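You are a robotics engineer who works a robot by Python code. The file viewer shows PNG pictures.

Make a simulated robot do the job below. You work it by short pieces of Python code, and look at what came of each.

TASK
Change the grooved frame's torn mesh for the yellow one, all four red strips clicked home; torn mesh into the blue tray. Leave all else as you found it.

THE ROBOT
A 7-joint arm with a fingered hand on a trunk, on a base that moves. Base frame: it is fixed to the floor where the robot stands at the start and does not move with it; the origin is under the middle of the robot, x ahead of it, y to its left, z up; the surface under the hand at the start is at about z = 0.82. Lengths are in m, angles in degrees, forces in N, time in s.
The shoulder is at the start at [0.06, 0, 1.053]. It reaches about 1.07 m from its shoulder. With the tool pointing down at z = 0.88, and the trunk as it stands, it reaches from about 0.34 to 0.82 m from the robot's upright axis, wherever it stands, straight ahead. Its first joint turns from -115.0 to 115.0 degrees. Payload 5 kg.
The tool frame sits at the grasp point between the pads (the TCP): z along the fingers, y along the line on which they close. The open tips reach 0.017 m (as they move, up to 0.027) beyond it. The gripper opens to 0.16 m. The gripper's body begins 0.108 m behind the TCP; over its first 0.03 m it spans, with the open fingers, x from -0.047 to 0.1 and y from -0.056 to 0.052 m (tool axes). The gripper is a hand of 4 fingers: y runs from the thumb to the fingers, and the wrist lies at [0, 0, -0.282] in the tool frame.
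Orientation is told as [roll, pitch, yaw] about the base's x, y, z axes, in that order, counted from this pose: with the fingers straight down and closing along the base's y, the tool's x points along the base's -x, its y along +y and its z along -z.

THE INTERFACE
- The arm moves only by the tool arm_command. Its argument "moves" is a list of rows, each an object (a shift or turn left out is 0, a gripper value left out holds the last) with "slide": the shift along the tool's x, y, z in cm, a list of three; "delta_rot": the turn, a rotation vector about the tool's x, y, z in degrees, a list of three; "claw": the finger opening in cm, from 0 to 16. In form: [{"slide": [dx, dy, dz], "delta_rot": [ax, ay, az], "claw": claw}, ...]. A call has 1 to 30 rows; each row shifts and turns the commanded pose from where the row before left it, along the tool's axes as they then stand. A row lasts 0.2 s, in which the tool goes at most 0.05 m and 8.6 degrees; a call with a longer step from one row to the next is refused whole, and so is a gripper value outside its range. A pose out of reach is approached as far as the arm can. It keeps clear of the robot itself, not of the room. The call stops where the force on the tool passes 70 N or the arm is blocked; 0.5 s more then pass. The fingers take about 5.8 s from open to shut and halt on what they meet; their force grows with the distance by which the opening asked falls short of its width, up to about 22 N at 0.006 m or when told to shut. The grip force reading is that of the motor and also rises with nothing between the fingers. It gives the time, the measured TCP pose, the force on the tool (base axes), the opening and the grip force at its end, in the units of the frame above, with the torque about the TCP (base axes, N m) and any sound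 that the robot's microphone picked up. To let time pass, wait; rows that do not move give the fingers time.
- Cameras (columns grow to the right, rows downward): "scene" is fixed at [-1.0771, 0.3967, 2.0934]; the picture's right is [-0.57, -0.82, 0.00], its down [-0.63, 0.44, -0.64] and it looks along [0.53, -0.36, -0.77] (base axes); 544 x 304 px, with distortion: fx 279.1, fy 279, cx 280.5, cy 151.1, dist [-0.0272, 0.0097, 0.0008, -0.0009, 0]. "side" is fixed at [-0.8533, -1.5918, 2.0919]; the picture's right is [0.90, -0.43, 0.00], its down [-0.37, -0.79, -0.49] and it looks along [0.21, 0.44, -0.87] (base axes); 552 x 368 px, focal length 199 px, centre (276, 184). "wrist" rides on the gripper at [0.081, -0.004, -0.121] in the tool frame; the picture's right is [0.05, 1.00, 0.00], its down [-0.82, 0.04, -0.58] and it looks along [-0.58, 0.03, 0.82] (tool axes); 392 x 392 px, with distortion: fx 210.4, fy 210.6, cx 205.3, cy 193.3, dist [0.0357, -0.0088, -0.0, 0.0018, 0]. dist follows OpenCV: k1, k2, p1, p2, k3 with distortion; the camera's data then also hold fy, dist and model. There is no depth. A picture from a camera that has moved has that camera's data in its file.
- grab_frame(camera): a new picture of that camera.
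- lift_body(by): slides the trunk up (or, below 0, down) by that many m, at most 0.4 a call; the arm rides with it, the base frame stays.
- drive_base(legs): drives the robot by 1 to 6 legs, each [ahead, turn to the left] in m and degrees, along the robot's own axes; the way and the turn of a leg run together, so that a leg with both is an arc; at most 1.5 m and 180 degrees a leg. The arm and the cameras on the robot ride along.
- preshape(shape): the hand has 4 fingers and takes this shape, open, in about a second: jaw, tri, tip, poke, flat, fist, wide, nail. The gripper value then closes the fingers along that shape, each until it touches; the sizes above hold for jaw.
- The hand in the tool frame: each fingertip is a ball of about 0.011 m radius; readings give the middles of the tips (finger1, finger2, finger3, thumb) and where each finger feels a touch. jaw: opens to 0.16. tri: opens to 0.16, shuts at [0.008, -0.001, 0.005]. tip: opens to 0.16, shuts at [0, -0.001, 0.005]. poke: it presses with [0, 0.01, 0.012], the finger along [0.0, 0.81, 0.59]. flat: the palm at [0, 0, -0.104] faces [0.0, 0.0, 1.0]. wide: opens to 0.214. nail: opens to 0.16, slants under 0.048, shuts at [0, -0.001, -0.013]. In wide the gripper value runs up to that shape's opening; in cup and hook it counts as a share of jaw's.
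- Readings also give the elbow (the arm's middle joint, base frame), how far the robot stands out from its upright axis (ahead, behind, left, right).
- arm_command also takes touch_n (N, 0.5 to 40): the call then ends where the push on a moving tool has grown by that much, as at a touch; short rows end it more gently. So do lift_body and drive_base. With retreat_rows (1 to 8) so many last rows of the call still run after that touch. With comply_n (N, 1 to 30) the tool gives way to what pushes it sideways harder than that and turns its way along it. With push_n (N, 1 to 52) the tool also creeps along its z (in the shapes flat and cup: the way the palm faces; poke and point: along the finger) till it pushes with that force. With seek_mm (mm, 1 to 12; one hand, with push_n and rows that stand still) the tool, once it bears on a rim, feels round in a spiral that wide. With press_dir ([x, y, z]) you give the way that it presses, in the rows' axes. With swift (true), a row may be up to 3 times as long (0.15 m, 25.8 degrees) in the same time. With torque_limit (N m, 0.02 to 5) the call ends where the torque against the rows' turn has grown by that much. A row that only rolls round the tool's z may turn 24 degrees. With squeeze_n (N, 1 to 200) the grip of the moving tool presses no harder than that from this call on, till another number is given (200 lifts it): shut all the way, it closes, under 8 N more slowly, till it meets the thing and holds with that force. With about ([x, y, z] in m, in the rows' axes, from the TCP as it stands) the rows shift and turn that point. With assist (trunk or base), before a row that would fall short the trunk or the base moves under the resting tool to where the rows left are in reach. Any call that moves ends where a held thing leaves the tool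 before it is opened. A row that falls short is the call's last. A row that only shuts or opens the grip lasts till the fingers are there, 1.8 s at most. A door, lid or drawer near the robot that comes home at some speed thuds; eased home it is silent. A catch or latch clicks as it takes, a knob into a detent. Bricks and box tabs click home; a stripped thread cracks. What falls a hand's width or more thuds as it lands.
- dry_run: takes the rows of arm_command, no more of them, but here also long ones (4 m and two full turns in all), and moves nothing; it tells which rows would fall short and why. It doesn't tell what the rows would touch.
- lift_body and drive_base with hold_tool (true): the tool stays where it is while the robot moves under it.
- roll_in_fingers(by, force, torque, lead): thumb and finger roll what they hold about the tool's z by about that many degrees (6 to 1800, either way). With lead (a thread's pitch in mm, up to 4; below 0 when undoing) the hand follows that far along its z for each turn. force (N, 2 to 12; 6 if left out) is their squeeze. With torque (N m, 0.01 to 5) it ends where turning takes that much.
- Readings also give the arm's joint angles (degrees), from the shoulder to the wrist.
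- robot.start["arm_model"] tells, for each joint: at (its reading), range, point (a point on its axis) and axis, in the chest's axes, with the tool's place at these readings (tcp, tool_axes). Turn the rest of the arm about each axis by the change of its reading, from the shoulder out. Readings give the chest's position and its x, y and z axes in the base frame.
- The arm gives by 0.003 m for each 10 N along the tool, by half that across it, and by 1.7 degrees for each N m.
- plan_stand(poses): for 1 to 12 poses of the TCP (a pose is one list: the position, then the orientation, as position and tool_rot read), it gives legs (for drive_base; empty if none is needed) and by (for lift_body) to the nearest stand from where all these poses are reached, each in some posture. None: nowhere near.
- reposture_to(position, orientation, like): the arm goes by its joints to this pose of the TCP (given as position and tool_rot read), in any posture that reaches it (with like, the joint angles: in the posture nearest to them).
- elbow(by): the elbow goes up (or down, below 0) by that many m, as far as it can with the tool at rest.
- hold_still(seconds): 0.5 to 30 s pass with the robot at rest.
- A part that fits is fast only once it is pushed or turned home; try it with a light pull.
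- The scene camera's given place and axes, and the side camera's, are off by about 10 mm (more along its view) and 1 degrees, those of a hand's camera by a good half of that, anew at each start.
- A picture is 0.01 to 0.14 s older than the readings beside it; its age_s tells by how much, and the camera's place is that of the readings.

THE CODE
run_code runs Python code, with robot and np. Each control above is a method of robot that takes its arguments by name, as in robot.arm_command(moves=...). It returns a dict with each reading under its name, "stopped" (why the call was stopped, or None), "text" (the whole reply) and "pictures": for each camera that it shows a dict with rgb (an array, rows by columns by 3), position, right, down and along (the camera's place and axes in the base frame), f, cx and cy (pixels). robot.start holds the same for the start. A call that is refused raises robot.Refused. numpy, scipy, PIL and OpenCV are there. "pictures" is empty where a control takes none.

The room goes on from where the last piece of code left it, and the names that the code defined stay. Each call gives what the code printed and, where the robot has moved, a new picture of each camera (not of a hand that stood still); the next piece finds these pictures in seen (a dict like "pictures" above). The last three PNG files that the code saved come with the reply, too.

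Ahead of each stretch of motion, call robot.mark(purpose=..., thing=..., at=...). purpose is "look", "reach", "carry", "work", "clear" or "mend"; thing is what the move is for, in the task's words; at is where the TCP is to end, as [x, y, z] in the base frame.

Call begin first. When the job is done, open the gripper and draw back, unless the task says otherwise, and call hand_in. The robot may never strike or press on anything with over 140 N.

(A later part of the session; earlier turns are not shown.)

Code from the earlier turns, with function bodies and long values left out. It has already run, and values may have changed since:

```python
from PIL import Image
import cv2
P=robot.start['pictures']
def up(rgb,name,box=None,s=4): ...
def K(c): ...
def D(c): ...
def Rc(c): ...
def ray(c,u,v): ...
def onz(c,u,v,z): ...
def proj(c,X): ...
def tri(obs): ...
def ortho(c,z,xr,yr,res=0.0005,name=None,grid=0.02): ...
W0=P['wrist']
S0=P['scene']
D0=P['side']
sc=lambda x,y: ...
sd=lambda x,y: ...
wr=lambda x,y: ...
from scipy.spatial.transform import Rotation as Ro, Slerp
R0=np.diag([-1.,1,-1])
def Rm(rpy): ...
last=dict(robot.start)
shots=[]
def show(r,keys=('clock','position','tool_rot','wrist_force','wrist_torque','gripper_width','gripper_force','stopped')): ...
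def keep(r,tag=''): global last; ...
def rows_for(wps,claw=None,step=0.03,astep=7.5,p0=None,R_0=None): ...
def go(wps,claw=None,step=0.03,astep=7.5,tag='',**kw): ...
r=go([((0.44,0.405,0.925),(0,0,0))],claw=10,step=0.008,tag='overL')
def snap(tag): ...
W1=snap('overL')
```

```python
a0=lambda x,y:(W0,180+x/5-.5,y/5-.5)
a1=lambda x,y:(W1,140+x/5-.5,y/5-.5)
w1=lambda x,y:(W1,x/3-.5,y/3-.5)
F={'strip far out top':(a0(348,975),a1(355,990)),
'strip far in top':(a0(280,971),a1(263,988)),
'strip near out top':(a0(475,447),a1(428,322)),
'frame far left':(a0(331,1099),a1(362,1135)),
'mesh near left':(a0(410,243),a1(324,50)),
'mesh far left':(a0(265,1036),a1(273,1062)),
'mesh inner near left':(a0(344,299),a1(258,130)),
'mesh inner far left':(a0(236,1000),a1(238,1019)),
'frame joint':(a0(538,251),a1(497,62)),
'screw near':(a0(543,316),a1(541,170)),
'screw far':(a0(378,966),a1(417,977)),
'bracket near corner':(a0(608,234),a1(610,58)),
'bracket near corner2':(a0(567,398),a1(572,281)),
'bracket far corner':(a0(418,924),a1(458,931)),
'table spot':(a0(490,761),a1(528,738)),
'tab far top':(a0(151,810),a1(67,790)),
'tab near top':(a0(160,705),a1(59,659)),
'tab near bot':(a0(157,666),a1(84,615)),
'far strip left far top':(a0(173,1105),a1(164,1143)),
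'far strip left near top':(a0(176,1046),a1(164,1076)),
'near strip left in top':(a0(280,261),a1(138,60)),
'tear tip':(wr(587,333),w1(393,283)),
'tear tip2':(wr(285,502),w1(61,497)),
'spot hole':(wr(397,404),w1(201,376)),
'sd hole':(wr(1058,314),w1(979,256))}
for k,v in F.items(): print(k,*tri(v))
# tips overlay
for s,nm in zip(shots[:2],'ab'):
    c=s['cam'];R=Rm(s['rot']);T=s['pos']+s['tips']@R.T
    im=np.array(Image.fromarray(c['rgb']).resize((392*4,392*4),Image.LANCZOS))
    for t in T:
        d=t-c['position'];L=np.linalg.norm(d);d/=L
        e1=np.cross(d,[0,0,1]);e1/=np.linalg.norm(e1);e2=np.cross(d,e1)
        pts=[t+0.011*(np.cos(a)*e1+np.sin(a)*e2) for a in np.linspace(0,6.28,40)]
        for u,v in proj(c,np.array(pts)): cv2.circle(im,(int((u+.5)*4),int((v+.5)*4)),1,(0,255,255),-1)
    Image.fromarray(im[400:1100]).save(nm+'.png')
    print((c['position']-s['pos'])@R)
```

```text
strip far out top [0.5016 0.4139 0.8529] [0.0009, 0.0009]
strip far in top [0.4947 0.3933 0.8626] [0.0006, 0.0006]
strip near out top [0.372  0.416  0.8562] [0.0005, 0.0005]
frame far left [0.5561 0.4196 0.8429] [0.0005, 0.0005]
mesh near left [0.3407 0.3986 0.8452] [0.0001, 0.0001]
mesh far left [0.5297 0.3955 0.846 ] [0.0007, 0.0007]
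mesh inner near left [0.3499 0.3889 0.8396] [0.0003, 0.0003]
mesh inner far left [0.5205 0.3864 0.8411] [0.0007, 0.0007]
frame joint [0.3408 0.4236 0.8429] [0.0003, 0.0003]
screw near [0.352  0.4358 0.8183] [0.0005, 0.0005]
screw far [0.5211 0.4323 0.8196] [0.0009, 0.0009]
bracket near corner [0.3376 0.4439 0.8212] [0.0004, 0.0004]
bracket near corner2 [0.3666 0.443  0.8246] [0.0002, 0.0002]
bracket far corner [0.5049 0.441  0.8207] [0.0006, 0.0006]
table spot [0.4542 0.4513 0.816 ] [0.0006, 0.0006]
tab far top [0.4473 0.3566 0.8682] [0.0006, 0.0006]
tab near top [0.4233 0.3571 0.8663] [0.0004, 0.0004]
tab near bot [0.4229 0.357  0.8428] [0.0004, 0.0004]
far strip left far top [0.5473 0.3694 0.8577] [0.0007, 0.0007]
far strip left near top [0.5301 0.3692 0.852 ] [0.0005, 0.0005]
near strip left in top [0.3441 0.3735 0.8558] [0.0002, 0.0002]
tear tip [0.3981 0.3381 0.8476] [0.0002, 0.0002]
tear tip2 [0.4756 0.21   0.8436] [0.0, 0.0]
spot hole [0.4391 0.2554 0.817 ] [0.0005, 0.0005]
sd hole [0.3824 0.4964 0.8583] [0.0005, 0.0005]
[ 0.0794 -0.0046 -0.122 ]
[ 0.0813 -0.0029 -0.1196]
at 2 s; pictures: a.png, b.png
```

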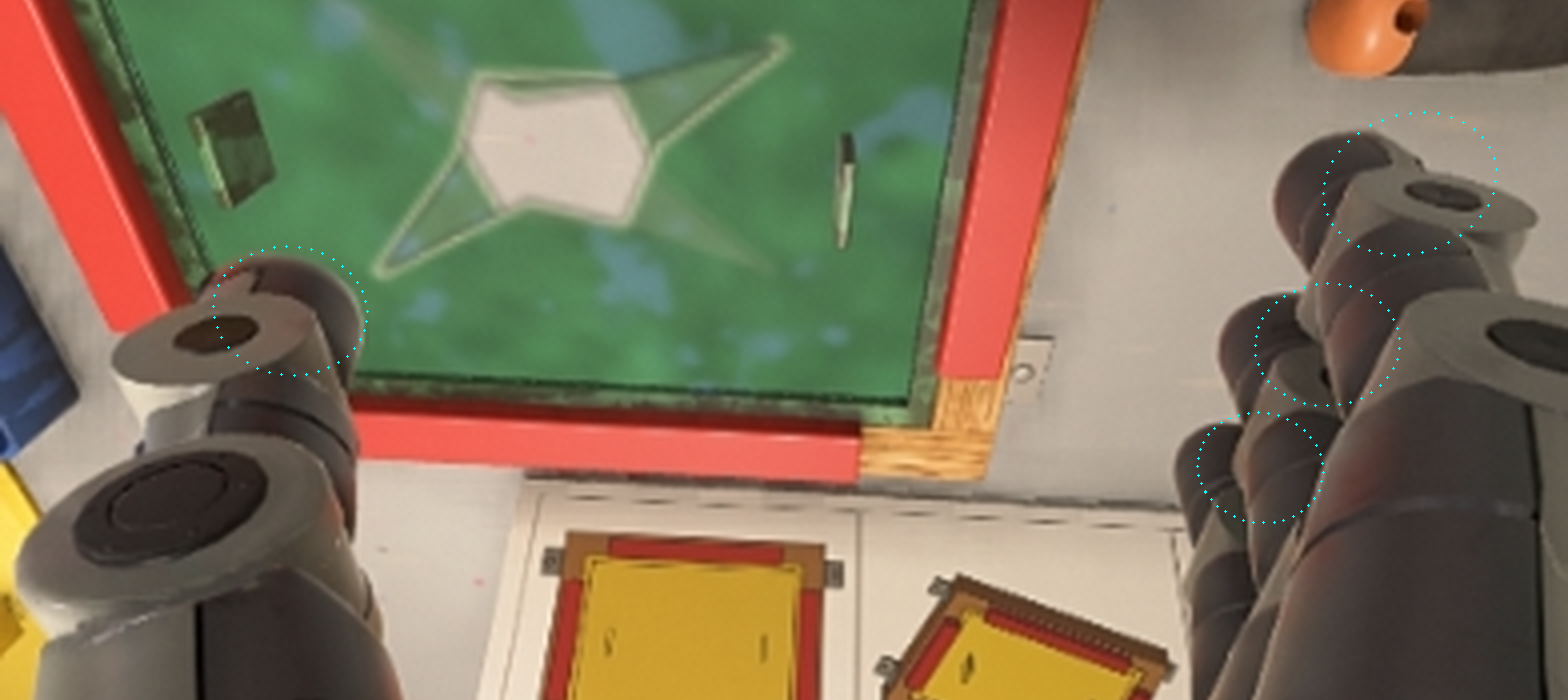

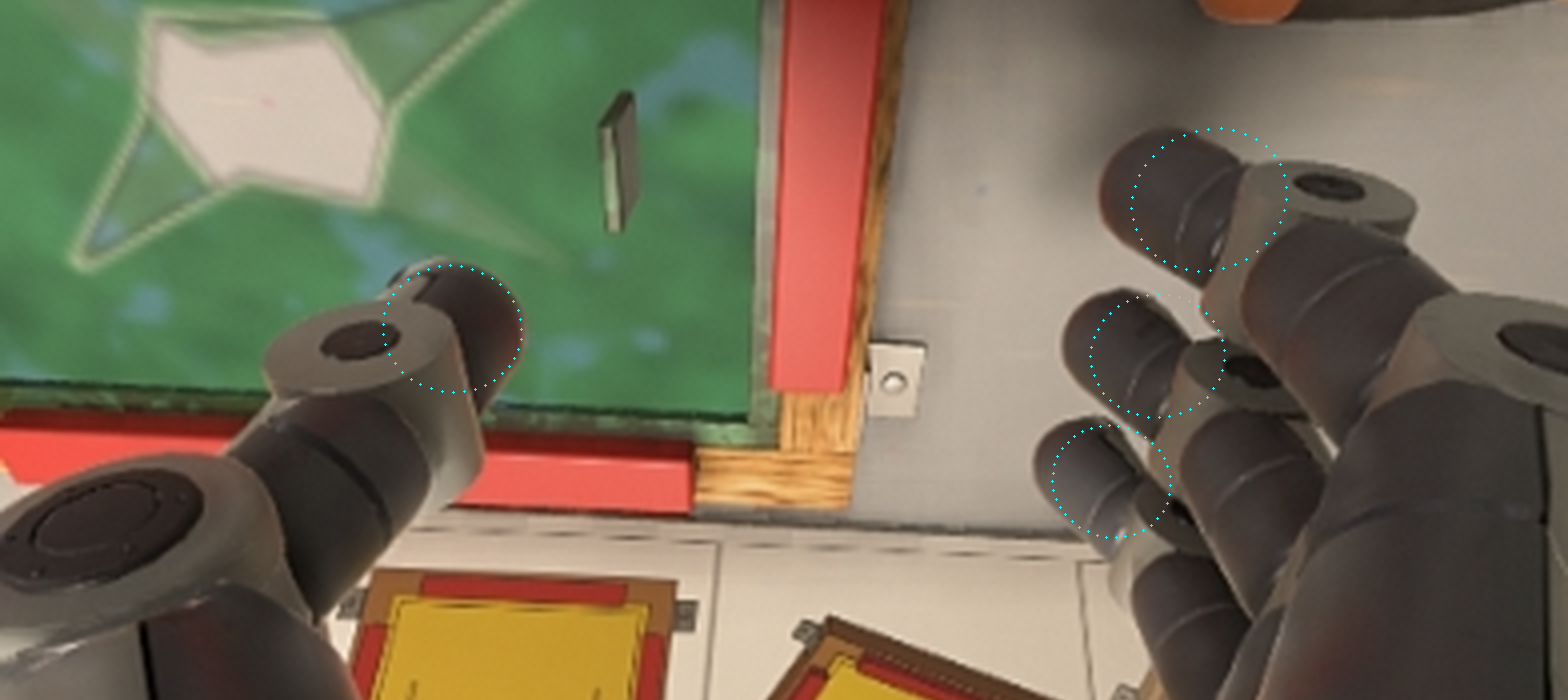

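```python
from scipy.optimize import least_squares
from scipy.ndimage import map_coordinates, gaussian_filter
AM=robot.start['arm_model']
def fk(r):
    q=np.array(r['joint angles'])-np.array(AM['at'])
    T=np.eye(4)
    for a,p,d in zip(AM['axis'],AM['point'],q):
        a=np.array(a)/np.linalg.norm(a);M=np.eye(4);M[:3,:3]=Ro.from_rotvec(a*np.radians(d)).as_matrix();M[:3,3]=np.array(p)-M[:3,:3]@np.array(p);T=T@M
    C=np.array(r['chest axes']).T
    p=C@(T[:3,:3]@np.array(AM['tcp'])+T[:3,3])+np.array(r['chest position'])
    R=C@T[:3,:3]@np.array(AM['tool_axes']).T
    return p,Ro.from_matrix(R@R0).as_euler('xyz',degrees=True)
print(fk(robot.start),fk(last))
print(last['joint angles'],last['position'])
# nominal camera in tool frame
Rn=R0.T@Rc(W0); Rn2=R0.T@Rc(W1)
Rn=Ro.from_matrix([Rn,Rn2]).mean().as_matrix(); pn=np.array([0.081,-0.004,-0.121])
def toolcam(c,x=np.zeros(6)):
    R=Rn@Ro.from_rotvec(x[3:]).as_matrix()
    d=dict(c);d.update(position=pn+x[:3],right=R[:,0],down=R[:,1],along=R[:,2]);return d
# outline points (4x, rows offset 400) picked from the enlarged pictures
b=lambda x,y:(x/4-.5,(y+400)/4-.5)
OUT=[(W1,[0.03,0.0603,0.006],[b(1100,190),b(1112,152),b(1140,133),b(1170,128),b(1112,225)]),
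(W1,[0,0.0603,0.006],[b(1063,342),b(1075,308),b(1100,292),b(1125,288),b(1075,376)]),
(W1,[-0.03,0.0603,0.006],[b(1034,465),b(1045,435),b(1065,421),b(1087,418),b(1043,493)]),
(W1,[0,-0.0623,0.0045],[b(523,333),b(512,293),b(485,268),b(450,259),b(516,365)]),
(W0,[0.03,0.091,0.006],[b(1273,198),b(1287,160),b(1315,139),b(1345,131),b(1283,230)]),
(W0,[0,0.091,0.006],[b(1218,350),b(1230,316),b(1255,299),b(1280,294)]),
(W0,[-0.03,0.091,0.006],[b(1175,470),b(1185,440),b(1210,425)]),
(W0,[0,-0.093,0.004],[b(362,325),b(348,288),b(318,265),b(280,256)])]
def res_tips(x,rad):
    r=[]
    for c,t,pts in OUT:
        cc=toolcam(c,x)
        for u,v in pts:
            o,d=ray(cc,u,v);w=np.array(t)-o
            r.append((np.linalg.norm(w-d*(w@d))-rad)/0.0005)
    return np.array(r)
f=lambda y:np.r_[res_tips(y[:6],y[6]),y[:3]/0.005,y[3:6]/np.radians(0.5),(y[6]-0.011)/0.0005]
s=least_squares(f,np.r_[np.zeros(6),0.011],x_scale=0.001);print(s.x[:3],np.degrees(s.x[3:6]),s.x[6],np.std(res_tips(s.x[:6],s.x[6]))*0.5)
CX=s.x[:6]
def wcam(c,pos,rpy,x=None):
    t=toolcam(c,CX if x is None else x);R=Rm(rpy);d=dict(c)
    d.update(position=np.array(pos)+R@t['position'],right=R@t['right'],down=R@t['down'],along=R@t['along']);return d
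def onx(c,u,v,x):
    o,d=ray(c,u,v); return o+d*(x-o[0])/d[0]
tc=toolcam(W1,CX)
for n,(u,v,x) in dict(thK=(270,555,0.012),thKout=(198,577,0.012),thK2=(88,692,0.014),f1K=(996,437,0.041),f1Kout=(1061,458,0.041),f1K2=(1165,565,0.042)).items(): print(n,onx(tc,u/3-.5,v/3-.5,x))
for n,(u,v,x) in dict(thK=(162,550,0.012),thKout=(84,572,0.012),thK2=(128,680,0.014),f1K=(1080,446,0.041)).items(): print('open',n,onx(tc,u/3-.5,v/3-.5,x))
p0=np.array([0.4181,0.3497,0.9652]);p1=p0+np.array([0.0219,0.0546,-0.0395])
C0=wcam(W0,p0,(0,0,0));C1=wcam(W1,p1,(0,0,0))
for k,v in F.items(): print(k,*tri([(C0,)+v[0][1:],(C1,)+v[1][1:]]))
```

```text
(array([0.4172, 0.3502, 0.9654]), array([0.0468, 0.0216, 0.0775])) (array([0.4393, 0.4046, 0.9251]), array([-0.0251,  0.0388,  0.0109]))
[-28.6, 27.3, 23.5, 97.0, -31.2, 68.5, -52.5] [0.4405, 0.4036, 0.9261]
[ 0.001   0.0034 -0.0084] [1.1217 0.0294 0.3888] 0.010855981300939574 0.4989305593920918
thK [ 0.012  -0.0664 -0.0209]
thKout [ 0.012  -0.0758 -0.0295]
thK2 [ 0.014  -0.073  -0.0619]
f1K [ 0.041   0.0717 -0.0169]
f1Kout [ 0.041   0.0783 -0.026 ]
f1K2 [ 0.042   0.0693 -0.0624]
open thK [ 0.012  -0.0873 -0.0206]
open thKout [ 0.012  -0.0964 -0.0291]
open thK2 [ 0.014  -0.0692 -0.0593]
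open f1K [ 0.041   0.0852 -0.02  ]
strip far out top [0.4948 0.4167 0.8601] [0.0005, 0.0005]
strip far in top [0.488  0.3963 0.8698] [0.0007, 0.0007]
strip near out top [0.3665 0.4207 0.8595] [0.0005, 0.0005]
frame far left [0.5469 0.4218 0.8511] [0.0008, 0.0008]
mesh near left [0.3342 0.403  0.8495] [0.0008, 0.0008]
mesh far left [0.5218 0.3983 0.8533] [0.0007, 0.0007]
mesh inner near left [0.3435 0.393  0.8441] [0.0006, 0.0006]
mesh inner far left [0.5131 0.3894 0.848 ] [0.0006, 0.0006]
frame joint [0.3343 0.4288 0.8456] [0.0005, 0.0005]
screw near [0.3454 0.4417 0.8193] [0.0003, 0.0003]
screw far [0.5138 0.4351 0.8262] [0.0005, 0.0005]
bracket near corner [0.3306 0.4503 0.8218] [0.0003, 0.0003]
bracket near corner2 [0.3607 0.4491 0.8252] [0.0008, 0.0008]
bracket far corner [0.4981 0.4441 0.8271] [0.0008, 0.0008]
table spot [0.4493 0.4559 0.819 ] [0.0007, 0.0007]
tab far top [0.4414 0.3599 0.8749] [0.0006, 0.0006]
tab near top [0.4176 0.3605 0.8728] [0.0008, 0.0008]
tab near bot [0.4169 0.3604 0.8487] [0.0008, 0.0008]
far strip left far top [0.5391 0.3723 0.8649] [0.0006, 0.0006]
far strip left near top [0.5223 0.3723 0.8591] [0.0009, 0.0009]
near strip left in top [0.3379 0.3773 0.8615] [0.0007, 0.0007]
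tear tip [0.3919 0.3414 0.854 ] [0.001, 0.001]
tear tip2 [0.4681 0.2136 0.8498] [0.0011, 0.0011]
spot hole [0.4317 0.2588 0.8233] [0.0007, 0.0007]
sd hole [0.379  0.5084 0.8524] [0.0003, 0.0003]
at 2 s; pictures: none, as the robot has not moved
```

```python
groups={'frame':['frame far left','mesh near left','mesh far left','frame joint'],'brk':['bracket near corner','bracket near corner2','bracket far corner'],'scr':['screw near','screw far'],'table':['table spot','spot hole'],'mesh':['tear tip','tear tip2','mesh inner near left','mesh inner far left','tab near bot'],'stop':['strip far out top','strip far in top','strip near out top','far strip left far top','far strip left near top','near strip left in top'],'tab':['tab far top','tab near top']}
G=list(groups)
def f(y):
    x=y[:6];c0=wcam(W0,p0+y[7:10],(0,0,0),x);c1=wcam(W1,p1-y[7:10],(0,0,0),x);r=[]
    for g,z in zip(G,y[10:]):
        for k in groups[g]:
            X=onz(c1,*F[k][1][1:],z);r+=list((proj(c0,X)[0]-np.array(F[k][0][1:]))/0.4)
    return np.r_[r,res_tips(x,y[6])/2,x[:3]/0.005,x[3:]/np.radians(0.5),(y[6]-0.011)/0.0005,y[7:10]/0.0002]
s=least_squares(f,np.r_[np.zeros(6),0.011,0,0,0,[0.84]*len(G)],x_scale=0.001,loss='soft_l1')
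print(s.x[:3],np.degrees(s.x[3:6]),s.x[6:10],dict(zip(G,s.x[10:].round(4))))
print(np.sqrt(np.diag(np.linalg.inv(s.jac.T@s.jac))))
CX=s.x[:6];Z=dict(zip(G,s.x[10:]))
C0=wcam(W0,p0+s.x[7:10],(0,0,0));C1=wcam(W1,p1-s.x[7:10],(0,0,0))
for g in G:
    for k in groups[g]: print(k,onz(C0,*F[k][0][1:],Z[g]),onz(C1,*F[k][1][1:],Z[g]))
ortho(C0,Z['stop'],(0.30,0.60),(0.08,0.48),res=0.00033,name='a.png')
ortho(C0,Z['frame'],(0.30,0.60),(0.08,0.48),res=0.00033,name='b.png')
ortho(C1,Z['table'],(0.30,0.64),(0.3,0.7),res=0.0005,name='c.png')
```

```text
[ 0.0066  0.0121 -0.0263] [ 0.8676 -0.1002  2.547 ] [ 0.011  -0.0003 -0.     -0.0002] {'frame': np.float64(0.8694), 'brk': np.float64(0.8469), 'scr': np.float64(0.8436), 'table': np.float64(0.8396), 'mesh': np.float64(0.866), 'stop': np.float64(0.881), 'tab': np.float64(0.892)}
[0.0014 0.0014 0.0012 0.0072 0.0056 0.0066 0.0005 0.0002 0.0002 0.0003
 0.0023 0.0029 0.0035 0.0025 0.0021 0.0021 0.0021]
frame far left [0.5446 0.4285 0.8694] [0.5447 0.4286 0.8694]
mesh near left [0.3304 0.4165 0.8694] [0.3306 0.4161 0.8694]
mesh far left [0.5201 0.4061 0.8694] [0.5199 0.4056 0.8694]
frame joint [0.3315 0.4411 0.8694] [0.3316 0.4414 0.8694]
bracket near corner [0.3288 0.4625 0.8469] [0.3286 0.4629 0.8469]
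bracket near corner2 [0.3581 0.4618 0.8469] [0.3583 0.4613 0.8469]
bracket far corner [0.4955 0.4526 0.8469] [0.4956 0.4527 0.8469]
screw near [0.3431 0.4538 0.8436] [0.3427 0.4542 0.8436]
screw far [0.5129 0.4439 0.8436] [0.5121 0.4436 0.8436]
table spot [0.447  0.4661 0.8396] [0.4469 0.466  0.8396]
spot hole [0.4232 0.2699 0.8396] [0.4231 0.27   0.8396]
tear tip [0.3871 0.3531 0.866 ] [0.3871 0.3513 0.866 ]
tear tip2 [0.4572 0.2235 0.866 ] [0.4579 0.2237 0.866 ]
mesh inner near left [0.3393 0.4059 0.866 ] [0.3394 0.4062 0.866 ]
mesh inner far left [0.5095 0.3972 0.866 ] [0.509  0.3972 0.866 ]
tab near bot [0.4118 0.3714 0.866 ] [0.4118 0.371  0.866 ]
strip far out top [0.4903 0.4243 0.881 ] [0.4897 0.4248 0.881 ]
strip far in top [0.489  0.4059 0.881 ] [0.489  0.4041 0.881 ]
strip near out top [0.363  0.4324 0.881 ] [0.3628 0.4324 0.881 ]
far strip left far top [0.5364 0.379  0.881 ] [0.536  0.3786 0.881 ]
far strip left near top [0.5144 0.379  0.881 ] [0.5144 0.3802 0.881 ]
near strip left in top [0.3331 0.3906 0.881 ] [0.3333 0.3904 0.881 ]
tab far top [0.4365 0.3696 0.892 ] [0.4362 0.3693 0.892 ]
tab near top [0.4117 0.3709 0.892 ] [0.4118 0.3711 0.892 ]
at 2 s; pictures: a.png, b.png, c.png
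```

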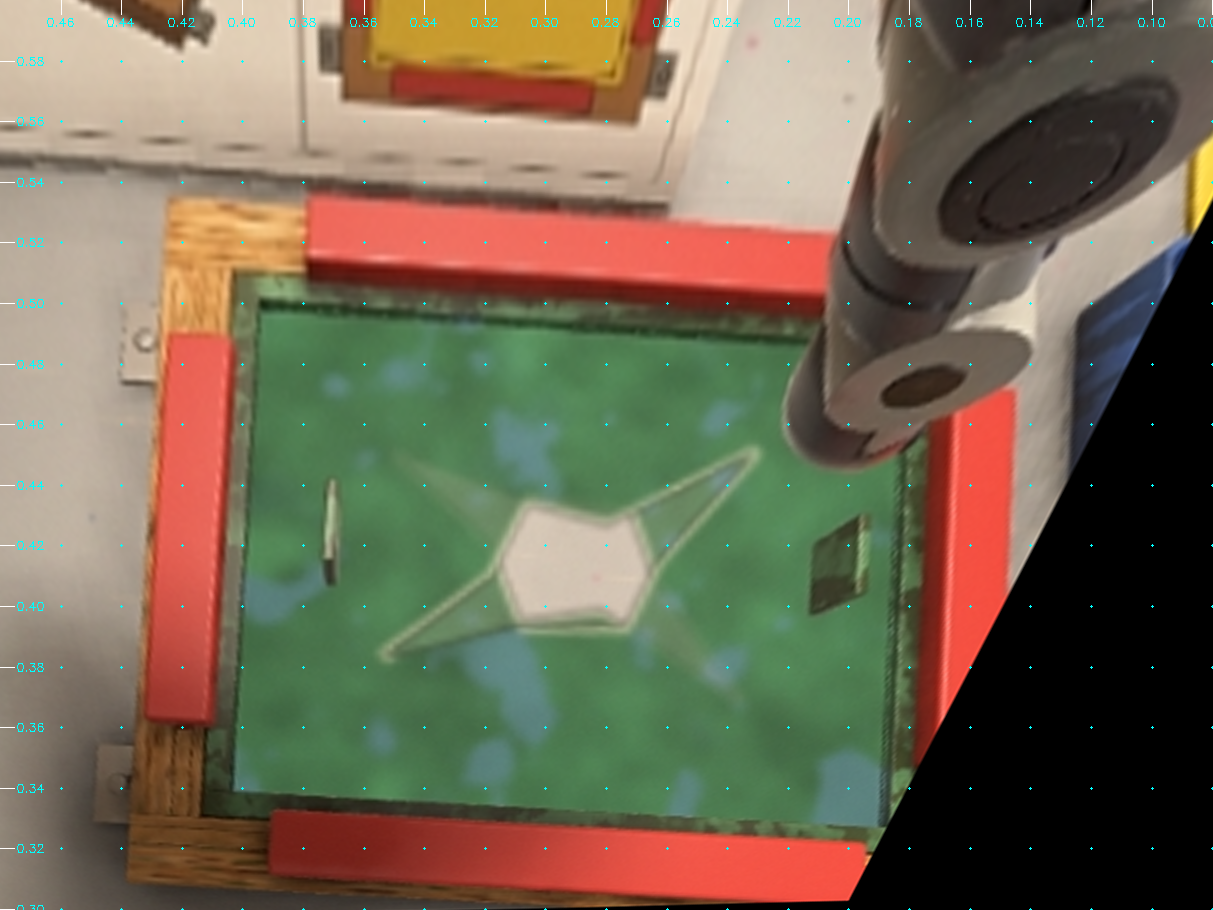

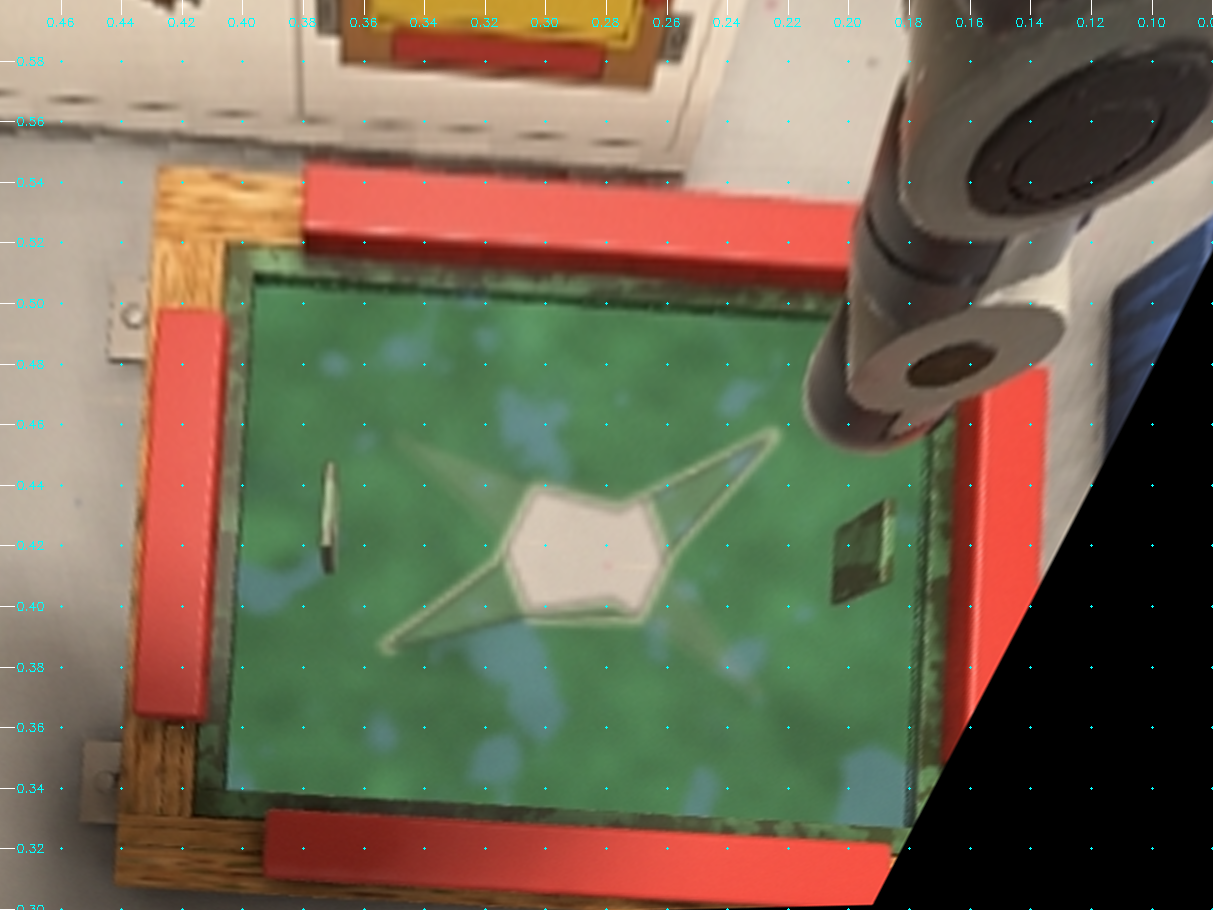

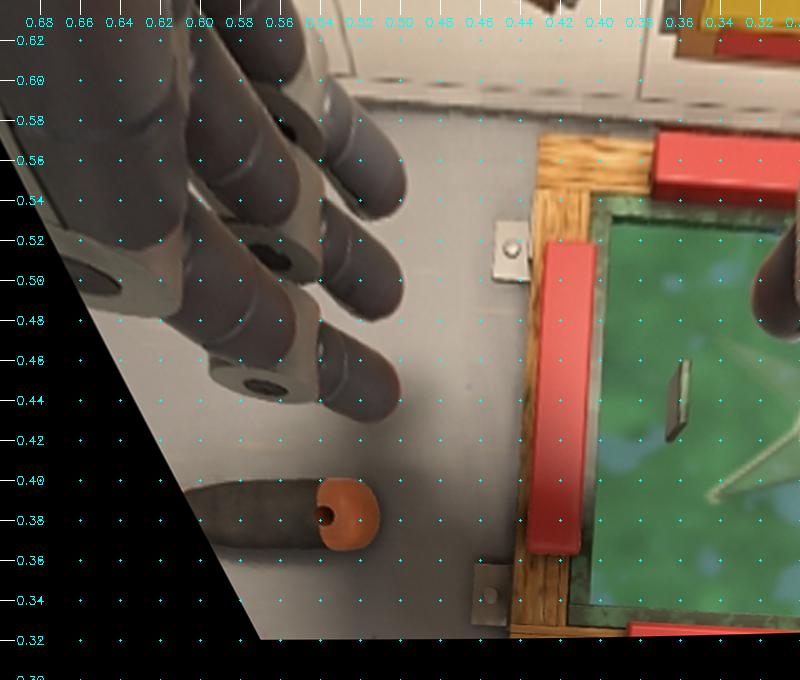

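```python
def gray(c): return c['rgb'].astype(np.float32)
def match_plane(cA,cB,z,pts,half=0.012,res=0.0004,srch=0.004):
    out=[]
    for x,y in pts:
        A=ortho(cA,z,(x-half,x+half),(y-half,y+half),res,grid=0).astype(np.float32)
        h2=half+srch
        B=ortho(cB,z,(x-h2,x+h2),(y-h2,y+h2),res,grid=0).astype(np.float32)
        m=cv2.matchTemplate(B,A,cv2.TM_CCOEFF_NORMED);i,j=np.unravel_index(m.argmax(),m.shape)
        if 0<i<m.shape[0]-1 and 0<j<m.shape[1]-1:
            di=0.5*(m[i-1,j]-m[i+1,j])/(m[i-1,j]-2*m[i,j]+m[i+1,j]);dj=0.5*(m[i,j-1]-m[i,j+1])/(m[i,j-1]-2*m[i,j]+m[i,j+1])
            XB=np.array([x+srch-(i+di)*res,y+srch-(j+dj)*res,z])
            out.append((proj(cA,[x,y,z])[0],proj(cB,XB)[0],float(m[i,j]),(x,y),XB[:2]-[x,y]))
    return out
CX=np.zeros(6);C0=wcam(W0,p0,(0,0,0));C1=wcam(W1,p1,(0,0,0))
pts=[tuple(onz(C0,u/3,v/3,0.843)[:2]) for u,v in [(587,333),(285,495),(475,205),(435,265),(585,243),(470,315),(255,315),(560,553),(625,550),(530,365),(330,460)]]
MM=match_plane(C0,C1,0.843,pts,half=0.010)
for m in MM: print(m[2:])
def f(y):
    x=y[:6];c0=wcam(W0,p0+y[7:10],(0,0,0),x);c1=wcam(W1,p1-y[7:10],(0,0,0),x);r=[]
    for g,z in zip(G,y[10:]):
        for k in groups[g]:
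            X=onz(c1,*F[k][1][1:],z);r+=list((proj(c0,X)[0]-np.array(F[k][0][1:]))/0.6)
        if g=='mesh':
            for m in MM:
                if m[2]>0.9: r+=list((proj(c0,onz(c1,*m[1],z))[0]-m[0])/0.2)
    return np.r_[r,res_tips(x,y[6])/7,x[:3]/0.004,x[3:]/np.radians(0.4),(y[6]-0.011)/0.0005,y[7:10]/0.0003]
s=least_squares(f,np.r_[np.zeros(6),0.011,0,0,0,[0.84]*len(G)],x_scale=0.001)
print(s.x[:3],np.degrees(s.x[3:6]),s.x[6:10],dict(zip(G,s.x[10:].round(4))))
print(np.sqrt(np.diag(np.linalg.inv(s.jac.T@s.jac))))
CX=s.x[:6];Z=dict(zip(G,s.x[10:]))
C0=wcam(W0,p0+s.x[7:10],(0,0,0));C1=wcam(W1,p1-s.x[7:10],(0,0,0))
for g in G:
    for k in groups[g]: print(k,onz(C0,*F[k][0][1:],Z[g]),onz(C1,*F[k][1][1:],Z[g]))
ortho(C0,Z['stop'],(0.30,0.60),(0.08,0.48),res=0.00033,name='a.png')
up(W1['rgb'],'b.png',(120,180,240,240),10)
up(W0['rgb'],'c.png',(0,50,80,200),8)
```

```text
(0.9926576018333435, (np.float64(0.39814042446442877), np.float64(0.33813365619918384)), array([ 0.0009, -0.0004]))
(0.9944327473640442, (np.float64(0.47151114165461105), np.float64(0.21073176108253974)), array([ 0.0011, -0.0013]))
(0.9923214316368103, (np.float64(0.3600646441390758), np.float64(0.3002491671355264)), array([ 0.0006, -0.0006]))
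(0.9923234581947327, (np.float64(0.3785982872425355), np.float64(0.2849763205484382)), array([ 0.0006, -0.0006]))
(0.9913639426231384, (np.float64(0.3691048190239895), np.float64(0.3367252027175367)), array([ 0.0007, -0.0003]))
(0.99102383852005, (np.float64(0.39419777342859025), np.float64(0.2956687310348608)), array([ 0.0008, -0.0006]))
(0.7687373757362366, (np.float64(0.4948997994882511), np.float64(0.32817144511707225)), array([0.0008, 0.0026]))
(0.9896882176399231, (np.float64(0.4917582961559491), np.float64(0.35780410903254095)), array([ 0.0012, -0.0005]))
(0.9893975257873535, (np.float64(0.4107972268185667), np.float64(0.31683827462709113)), array([ 0.0008, -0.0004]))
(0.9787999391555786, (np.float64(0.45410772163510843), np.float64(0.2332032907535435)), array([ 0.0008, -0.0009]))
[ 0.002   0.003  -0.0049] [0.2167 0.1767 0.4371] [ 0.0112  0.0003 -0.      0.0001] {'frame': np.float64(0.848), 'brk': np.float64(0.8246), 'scr': np.float64(0.8215), 'table': np.float64(0.8206), 'mesh': np.float64(0.8487), 'stop': np.float64(0.8607), 'tab': np.float64(0.872)}
[0.0015 0.0012 0.002  0.0039 0.0043 0.0049 0.0005 0.0002 0.0003 0.0002
 0.0031 0.0037 0.0041 0.0037 0.0028 0.0029 0.0031]
frame far left [0.5519 0.4228 0.848 ] [0.5523 0.4226 0.848 ]
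mesh near left [0.3367 0.4032 0.848 ] [0.3371 0.4029 0.848 ]
mesh far left [0.528  0.3995 0.848 ] [0.5281 0.3987 0.848 ]
frame joint [0.337  0.4276 0.848 ] [0.3373 0.4281 0.848 ]
bracket near corner [0.3339 0.4487 0.8246] [0.3339 0.4491 0.8246]
bracket near corner2 [0.3632 0.4491 0.8246] [0.3635 0.4486 0.8246]
bracket far corner [0.5019 0.4451 0.8246] [0.5021 0.4449 0.8246]
screw near [0.3485 0.4405 0.8215] [0.3482 0.4409 0.8215]
screw far [0.5197 0.4369 0.8215] [0.5192 0.4362 0.8215]
table spot [0.4509 0.4552 0.8206] [0.451  0.4555 0.8206]
spot hole [0.4349 0.2592 0.8206] [0.4348 0.2591 0.8206]
tear tip [0.3947 0.3419 0.8487] [0.3951 0.3409 0.8487]
tear tip2 [0.4698 0.2146 0.8487] [0.4707 0.2148 0.8487]
mesh inner near left [0.3458 0.3922 0.8487] [0.3464 0.3935 0.8487]
mesh inner far left [0.5147 0.3895 0.8487] [0.5142 0.3899 0.8487]
tab near bot [0.4185 0.3607 0.8487] [0.4187 0.3611 0.8487]
strip far out top [0.4962 0.4166 0.8607] [0.4957 0.417  0.8607]
strip far in top [0.4957 0.3982 0.8607] [0.496  0.3964 0.8607]
strip near out top [0.3685 0.42   0.8607] [0.3685 0.4203 0.8607]
far strip left far top [0.5449 0.373  0.8607] [0.5448 0.3722 0.8607]
far strip left near top [0.5227 0.3723 0.8607] [0.5228 0.3731 0.8607]
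near strip left in top [0.3401 0.3776 0.8607] [0.3405 0.3777 0.8607]
tab far top [0.4441 0.3603 0.872 ] [0.4438 0.36   0.872 ]
tab near top [0.419  0.3608 0.872 ] [0.4193 0.361  0.872 ]
at 2 s; pictures: a.png, b.png, c.png
```

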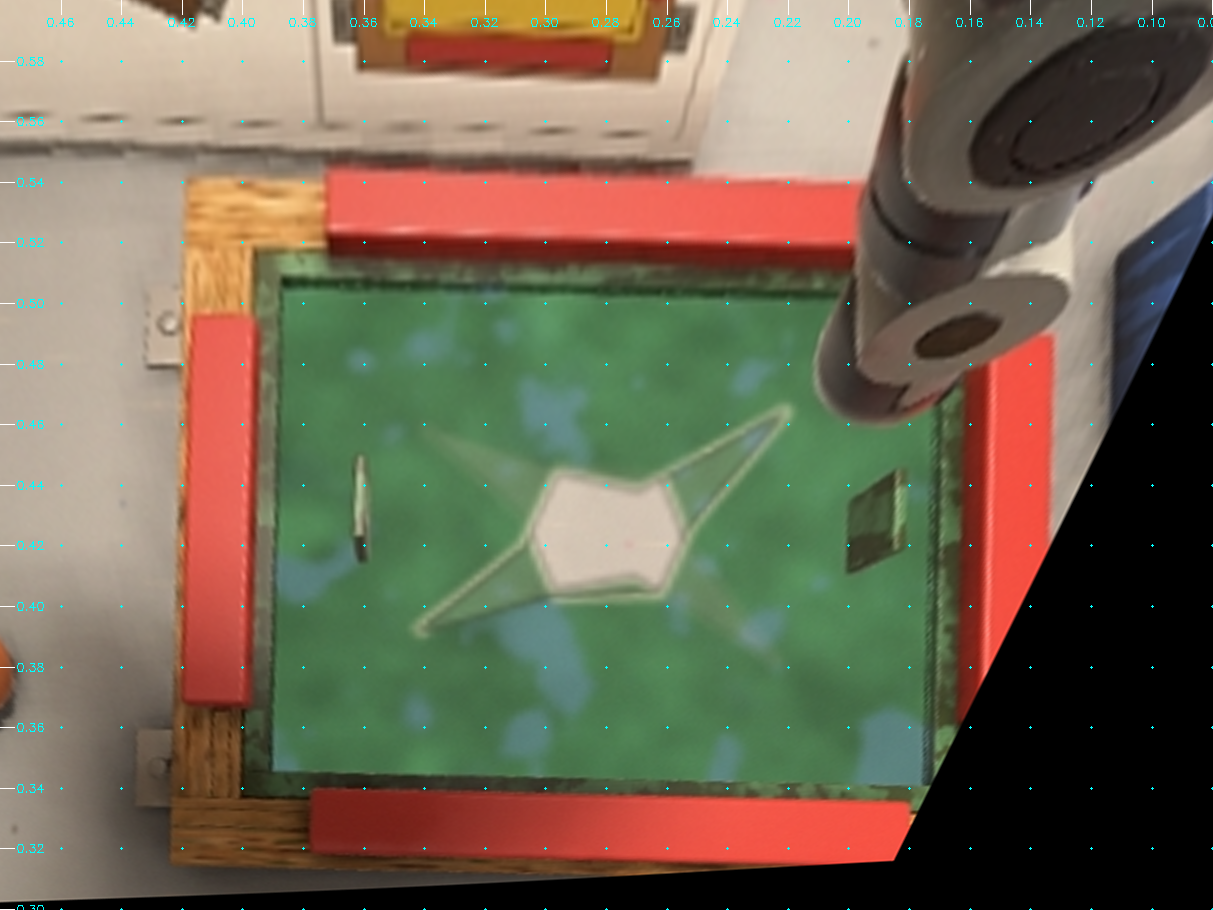

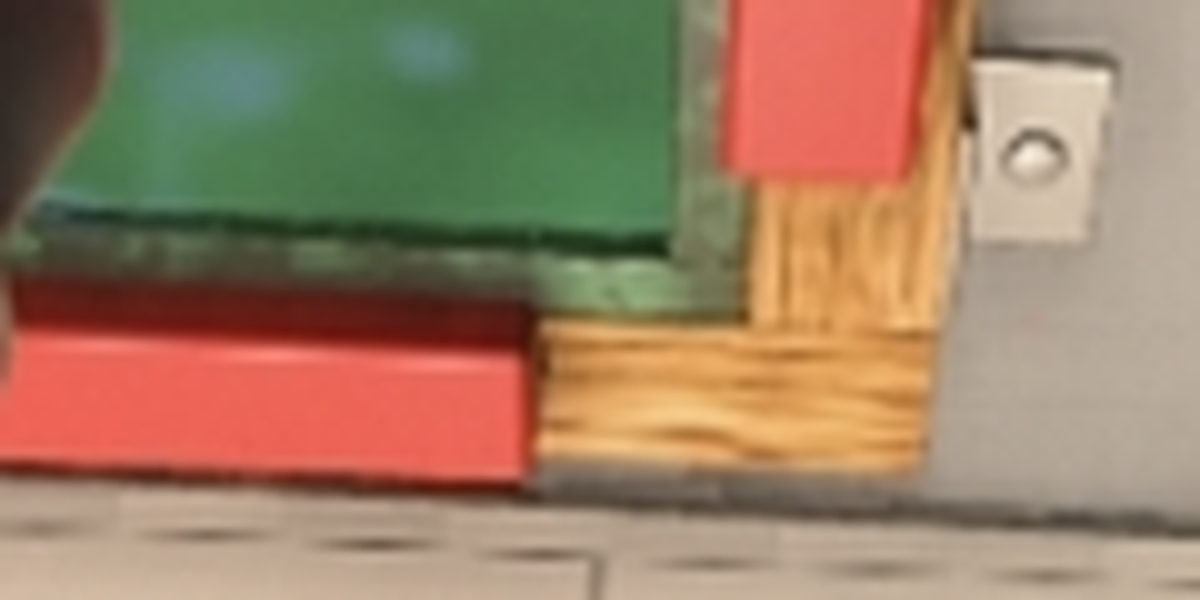

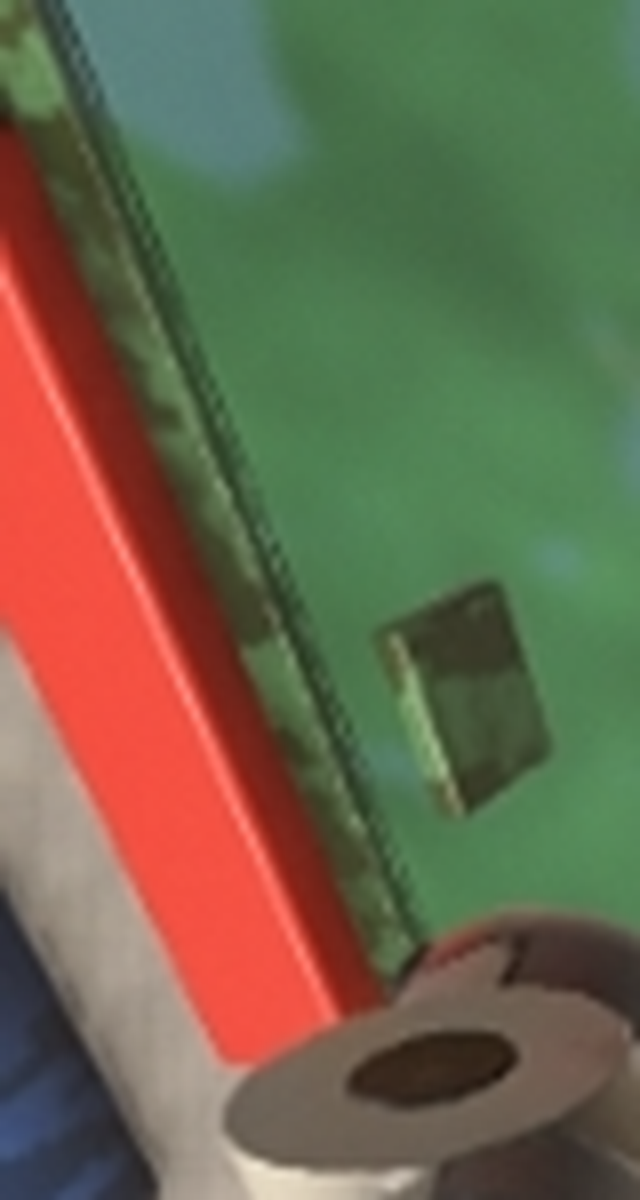

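```python
def res_tips(x,rad):
    r=[]
    for c,t,pts in OUT:
        cc=toolcam(c,x);rr=rad+(0.002 if t[1]<0 else 0)
        for u,v in pts:
            o,d=ray(cc,u,v);w=np.array(t)-o
            r.append((np.linalg.norm(w-d*(w@d))-rr)/0.0005)
    return np.array(r)
s=least_squares(f,np.r_[np.zeros(6),0.011,0,0,0,[0.84]*len(G)],x_scale=0.001)
print(s.x[:3],np.degrees(s.x[3:6]),s.x[6:10],dict(zip(G,s.x[10:].round(4))),np.std(res_tips(s.x[:6],s.x[6]))*.5)
CX=s.x[:6];Z=dict(zip(G,s.x[10:]))
C0=wcam(W0,p0+s.x[7:10],(0,0,0));C1=wcam(W1,p1-s.x[7:10],(0,0,0))
for k in groups['stop']: print(k,onz(C1,*F[k][1][1:],Z['stop']))
cmd=dict(p=p1.copy(),rpy=np.zeros(3))
V={'v0':dict(cam=W0,p=p0,rpy=np.zeros(3)),'v1':dict(cam=W1,p=p1,rpy=np.zeros(3))}
def brief(r):
    skip=('elbow','joints allow','trunk travel','robot x','stands out','chest','shape')
    print('\n'.join(l for l in r['text'].split('\n') if not l.startswith(skip)))
    print('fk',*fk(r),'stopped',r['stopped'])
def go(wps,claw=None,step=0.03,astep=7.5,extra=0,quiet=False,**kw):
    global last
    rows=rows_for(wps,claw,step,astep,p0=cmd['p'],R_0=Rm(cmd['rpy']))+[{} for _ in range(extra)]
    r=robot.arm_command(moves=rows,**kw); last=r
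    cmd['p']=np.array(wps[-1][0],float);cmd['rpy']=np.array(wps[-1][1],float)
    if r['stopped'] or 'push_n' in kw or 'comply_n' in kw: resync()
    if not quiet: brief(r)
    return r
def resync():
    p,e=fk(last);cmd['p']=0.6*p+0.4*np.array(last['position'])
    if np.degrees(Ro.from_matrix(Rm(cmd['rpy']).T@Rm(last['tool_rot'])).magnitude())>0.4: cmd['rpy']=np.array(last['tool_rot'],float)
def snap(tag,name='a.png',s=3):
    g=robot.grab_frame(camera='wrist');c=g['pictures']['wrist']
    pf,ef=fk(last);R=Rm(last['tool_rot'])
    pc=c['position']-R@pn
    Rcam=Rc(c)@Rn.T
    Rav=Ro.from_matrix([R,Rcam,Rm(ef)]).mean().as_matrix()
    p=(2*pf+pc+np.array(last['position']))/4
    V[tag]=dict(cam=c,p=p,rpy=Ro.from_matrix(Rav@R0).as_euler('xyz',degrees=True),cmd=cmd['p'].copy(),r=last)
    print(tag,'pose',p,V[tag]['rpy'],'cmd',cmd['p'],'fk',pf,'cam',pc,'read',last['position'])
    if name: up(c['rgb'],name,None,s)
    return vc(tag)
def vc(tag,x=None):
    v=V[tag];return wcam(v['cam'],v['p']+v.get('dp',0),v['rpy'],x)
robot.mark(purpose='reach',thing='left short red strip',at=[0.403,0.409,0.866])
r=go([((0.403,0.409,0.897),(0,0,-1.3))],claw=3.2,step=0.004)
C2=snap('v2')
ortho(C2,Z['stop'],(0.33,0.57),(0.30,0.50),res=0.00025,name='b.png')
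```

```text
[ 0.0015  0.004  -0.0034] [0.2147 0.1675 0.4995] [ 0.011   0.0003 -0.      0.0001] {'frame': np.float64(0.8465), 'brk': np.float64(0.8231), 'scr': np.float64(0.82), 'table': np.float64(0.819), 'mesh': np.float64(0.8472), 'stop': np.float64(0.8591), 'tab': np.float64(0.8704)} 0.706745241734478
strip far out top [0.4962 0.418  0.8591]
strip far in top [0.4965 0.3974 0.8591]
strip near out top [0.369  0.4215 0.8591]
far strip left far top [0.5453 0.3731 0.8591]
far strip left near top [0.5233 0.3741 0.8591]
near strip left in top [0.341  0.3788 0.8591]
clock: 5.2
position: [0.4037, 0.4099, 0.8978]
tool_rot: [-0.2, -0.1, -1.1]
wrist_force: [0.3, 0.1, -0.5]
wrist_torque: [0.01, -0.06, -0.01]
gripper_width: 0.0326
gripper_force: 0.1
fingertips: [[0.0296, 0.0257, 0.0063], [-0.0006, 0.0259, 0.0058], [-0.0304, 0.0258, 0.0058], [0.0001, -0.0284, 0.0035]]
joint angles: [-31.0, 26.7, 23.9, 102.7, -30.1, 62.5, -45.3]
fk [0.4023 0.4098 0.8972] [-0.0876 -0.0458 -1.0041] stopped None
v2 pose [0.4029 0.4097 0.8978] [-0.1167 -0.0569 -1.0399] cmd [0.403 0.409 0.897] fk [0.4023 0.4098 0.8972] cam [0.4034 0.4092 0.8989] read [0.4037, 0.4099, 0.8978]
at 5 s; pictures: scene, wrist, side, a.png, b.png
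```

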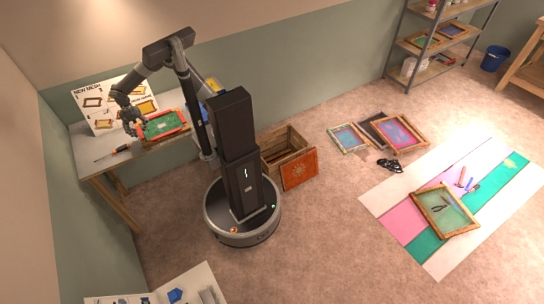

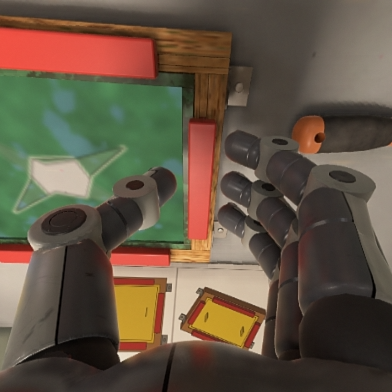

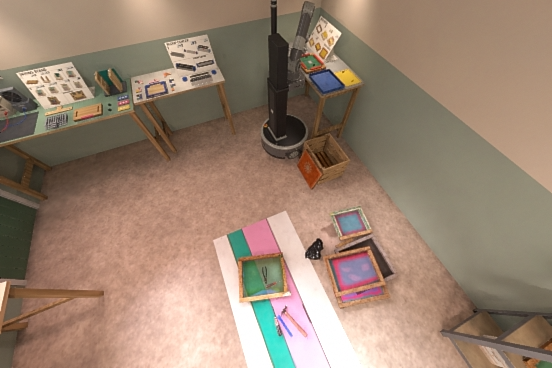

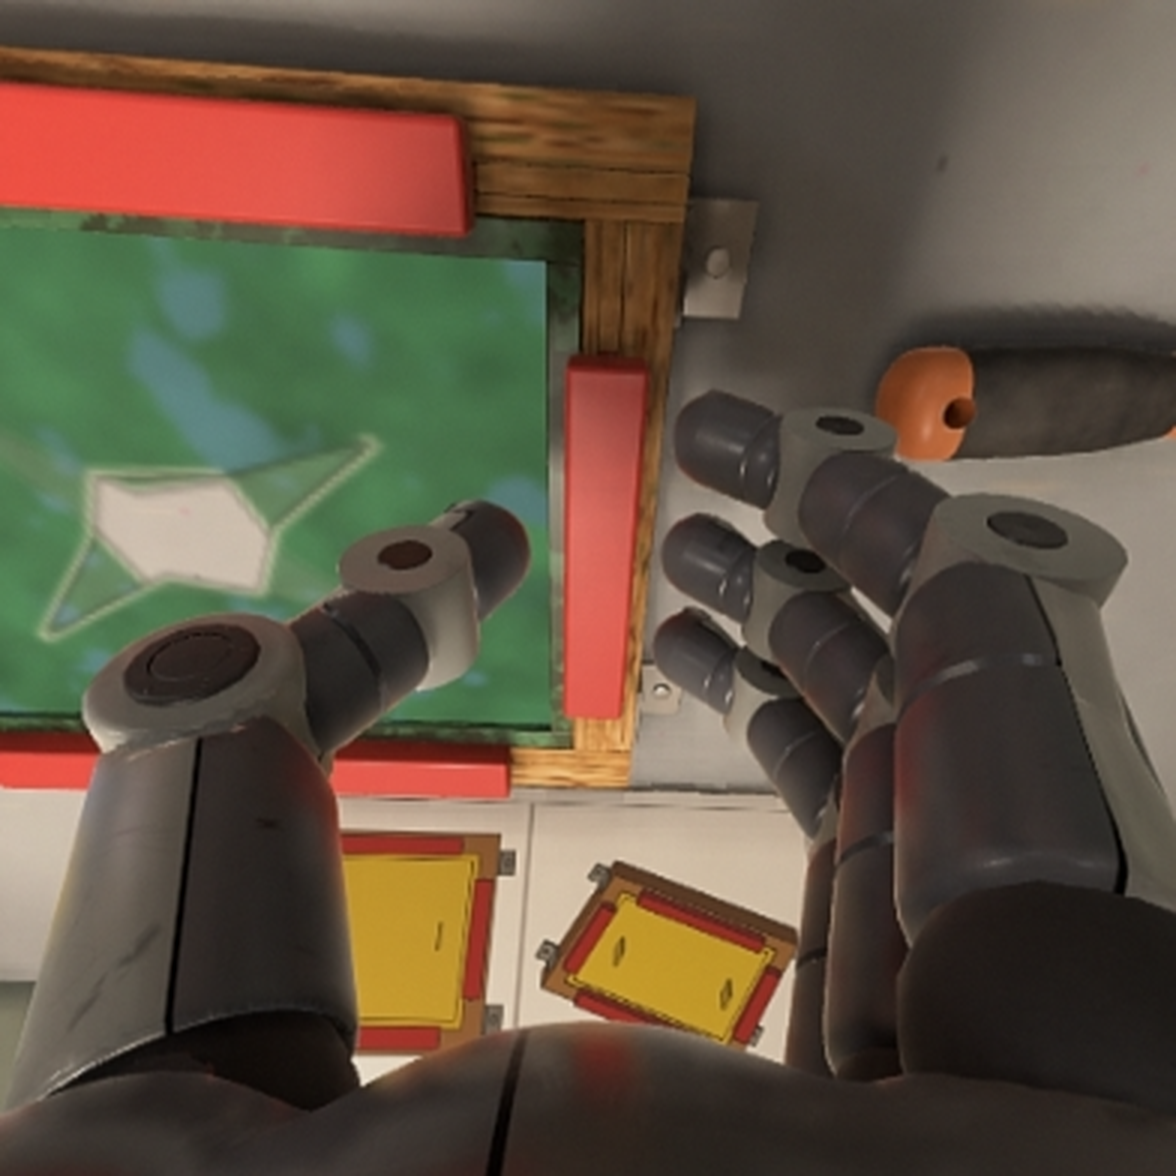

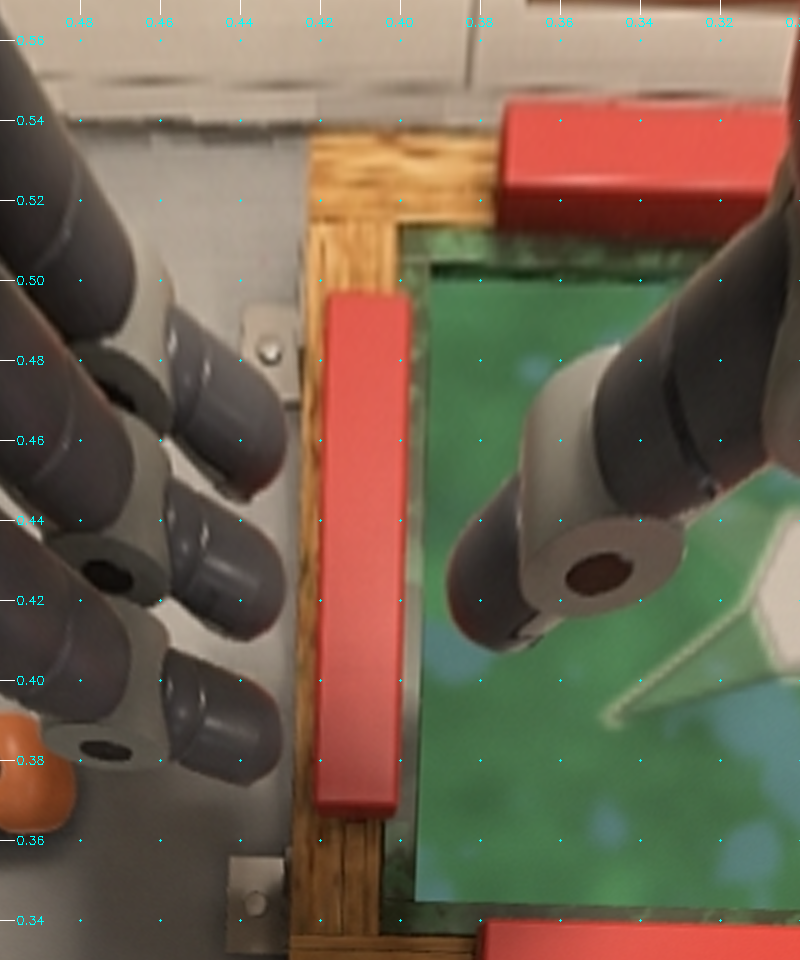

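```python
r=go([((0.402,0.4097,0.872),(0,0,-1.4),None,0.005),((0.402,0.4097,0.856),(0,0,-1.4),None,0.0012)],touch_n=3)
C3=snap('v3')
```

```text
clock: 8.5
position: [0.4011, 0.4107, 0.8658]
tool_rot: [-0.2, 0.1, -1.5]
wrist_force: [0.1, -0.4, 1.3]
wrist_torque: [-0.04, -0.02, 0.01]
gripper_width: 0.0326
gripper_force: 0.0
fingertips: [[0.0296, 0.0257, 0.0063], [-0.0006, 0.0259, 0.0058], [-0.0304, 0.0258, 0.0058], [0.0001, -0.0284, 0.0035]]
touch: [-, -, -, [0.0002, -0.0322, 0.0183]]
joint angles: [-31.8, 29.2, 23.1, 104.0, -30.2, 58.2, -42.2]
stopped in row 14: the force on the tool changed by as much as was asked; the commanded pose now lies on the row's line, as far along as the tool got
fk [0.4012 0.4102 0.8666] [-0.1279 -0.0337 -1.5481] stopped stopped in row 14: the force on the tool changed by as much as was asked; the commanded pose now lies on the row's line, as far along as the tool got
v3 pose [0.401  0.41   0.8665] [-0.175   0.0107 -1.5064] cmd [0.4011 0.4104 0.8663] fk [0.4012 0.4102 0.8666] cam [0.4006 0.4091 0.8669] read [0.4011, 0.4107, 0.8658]
at 9 s; pictures: scene, wrist, side, a.png
```

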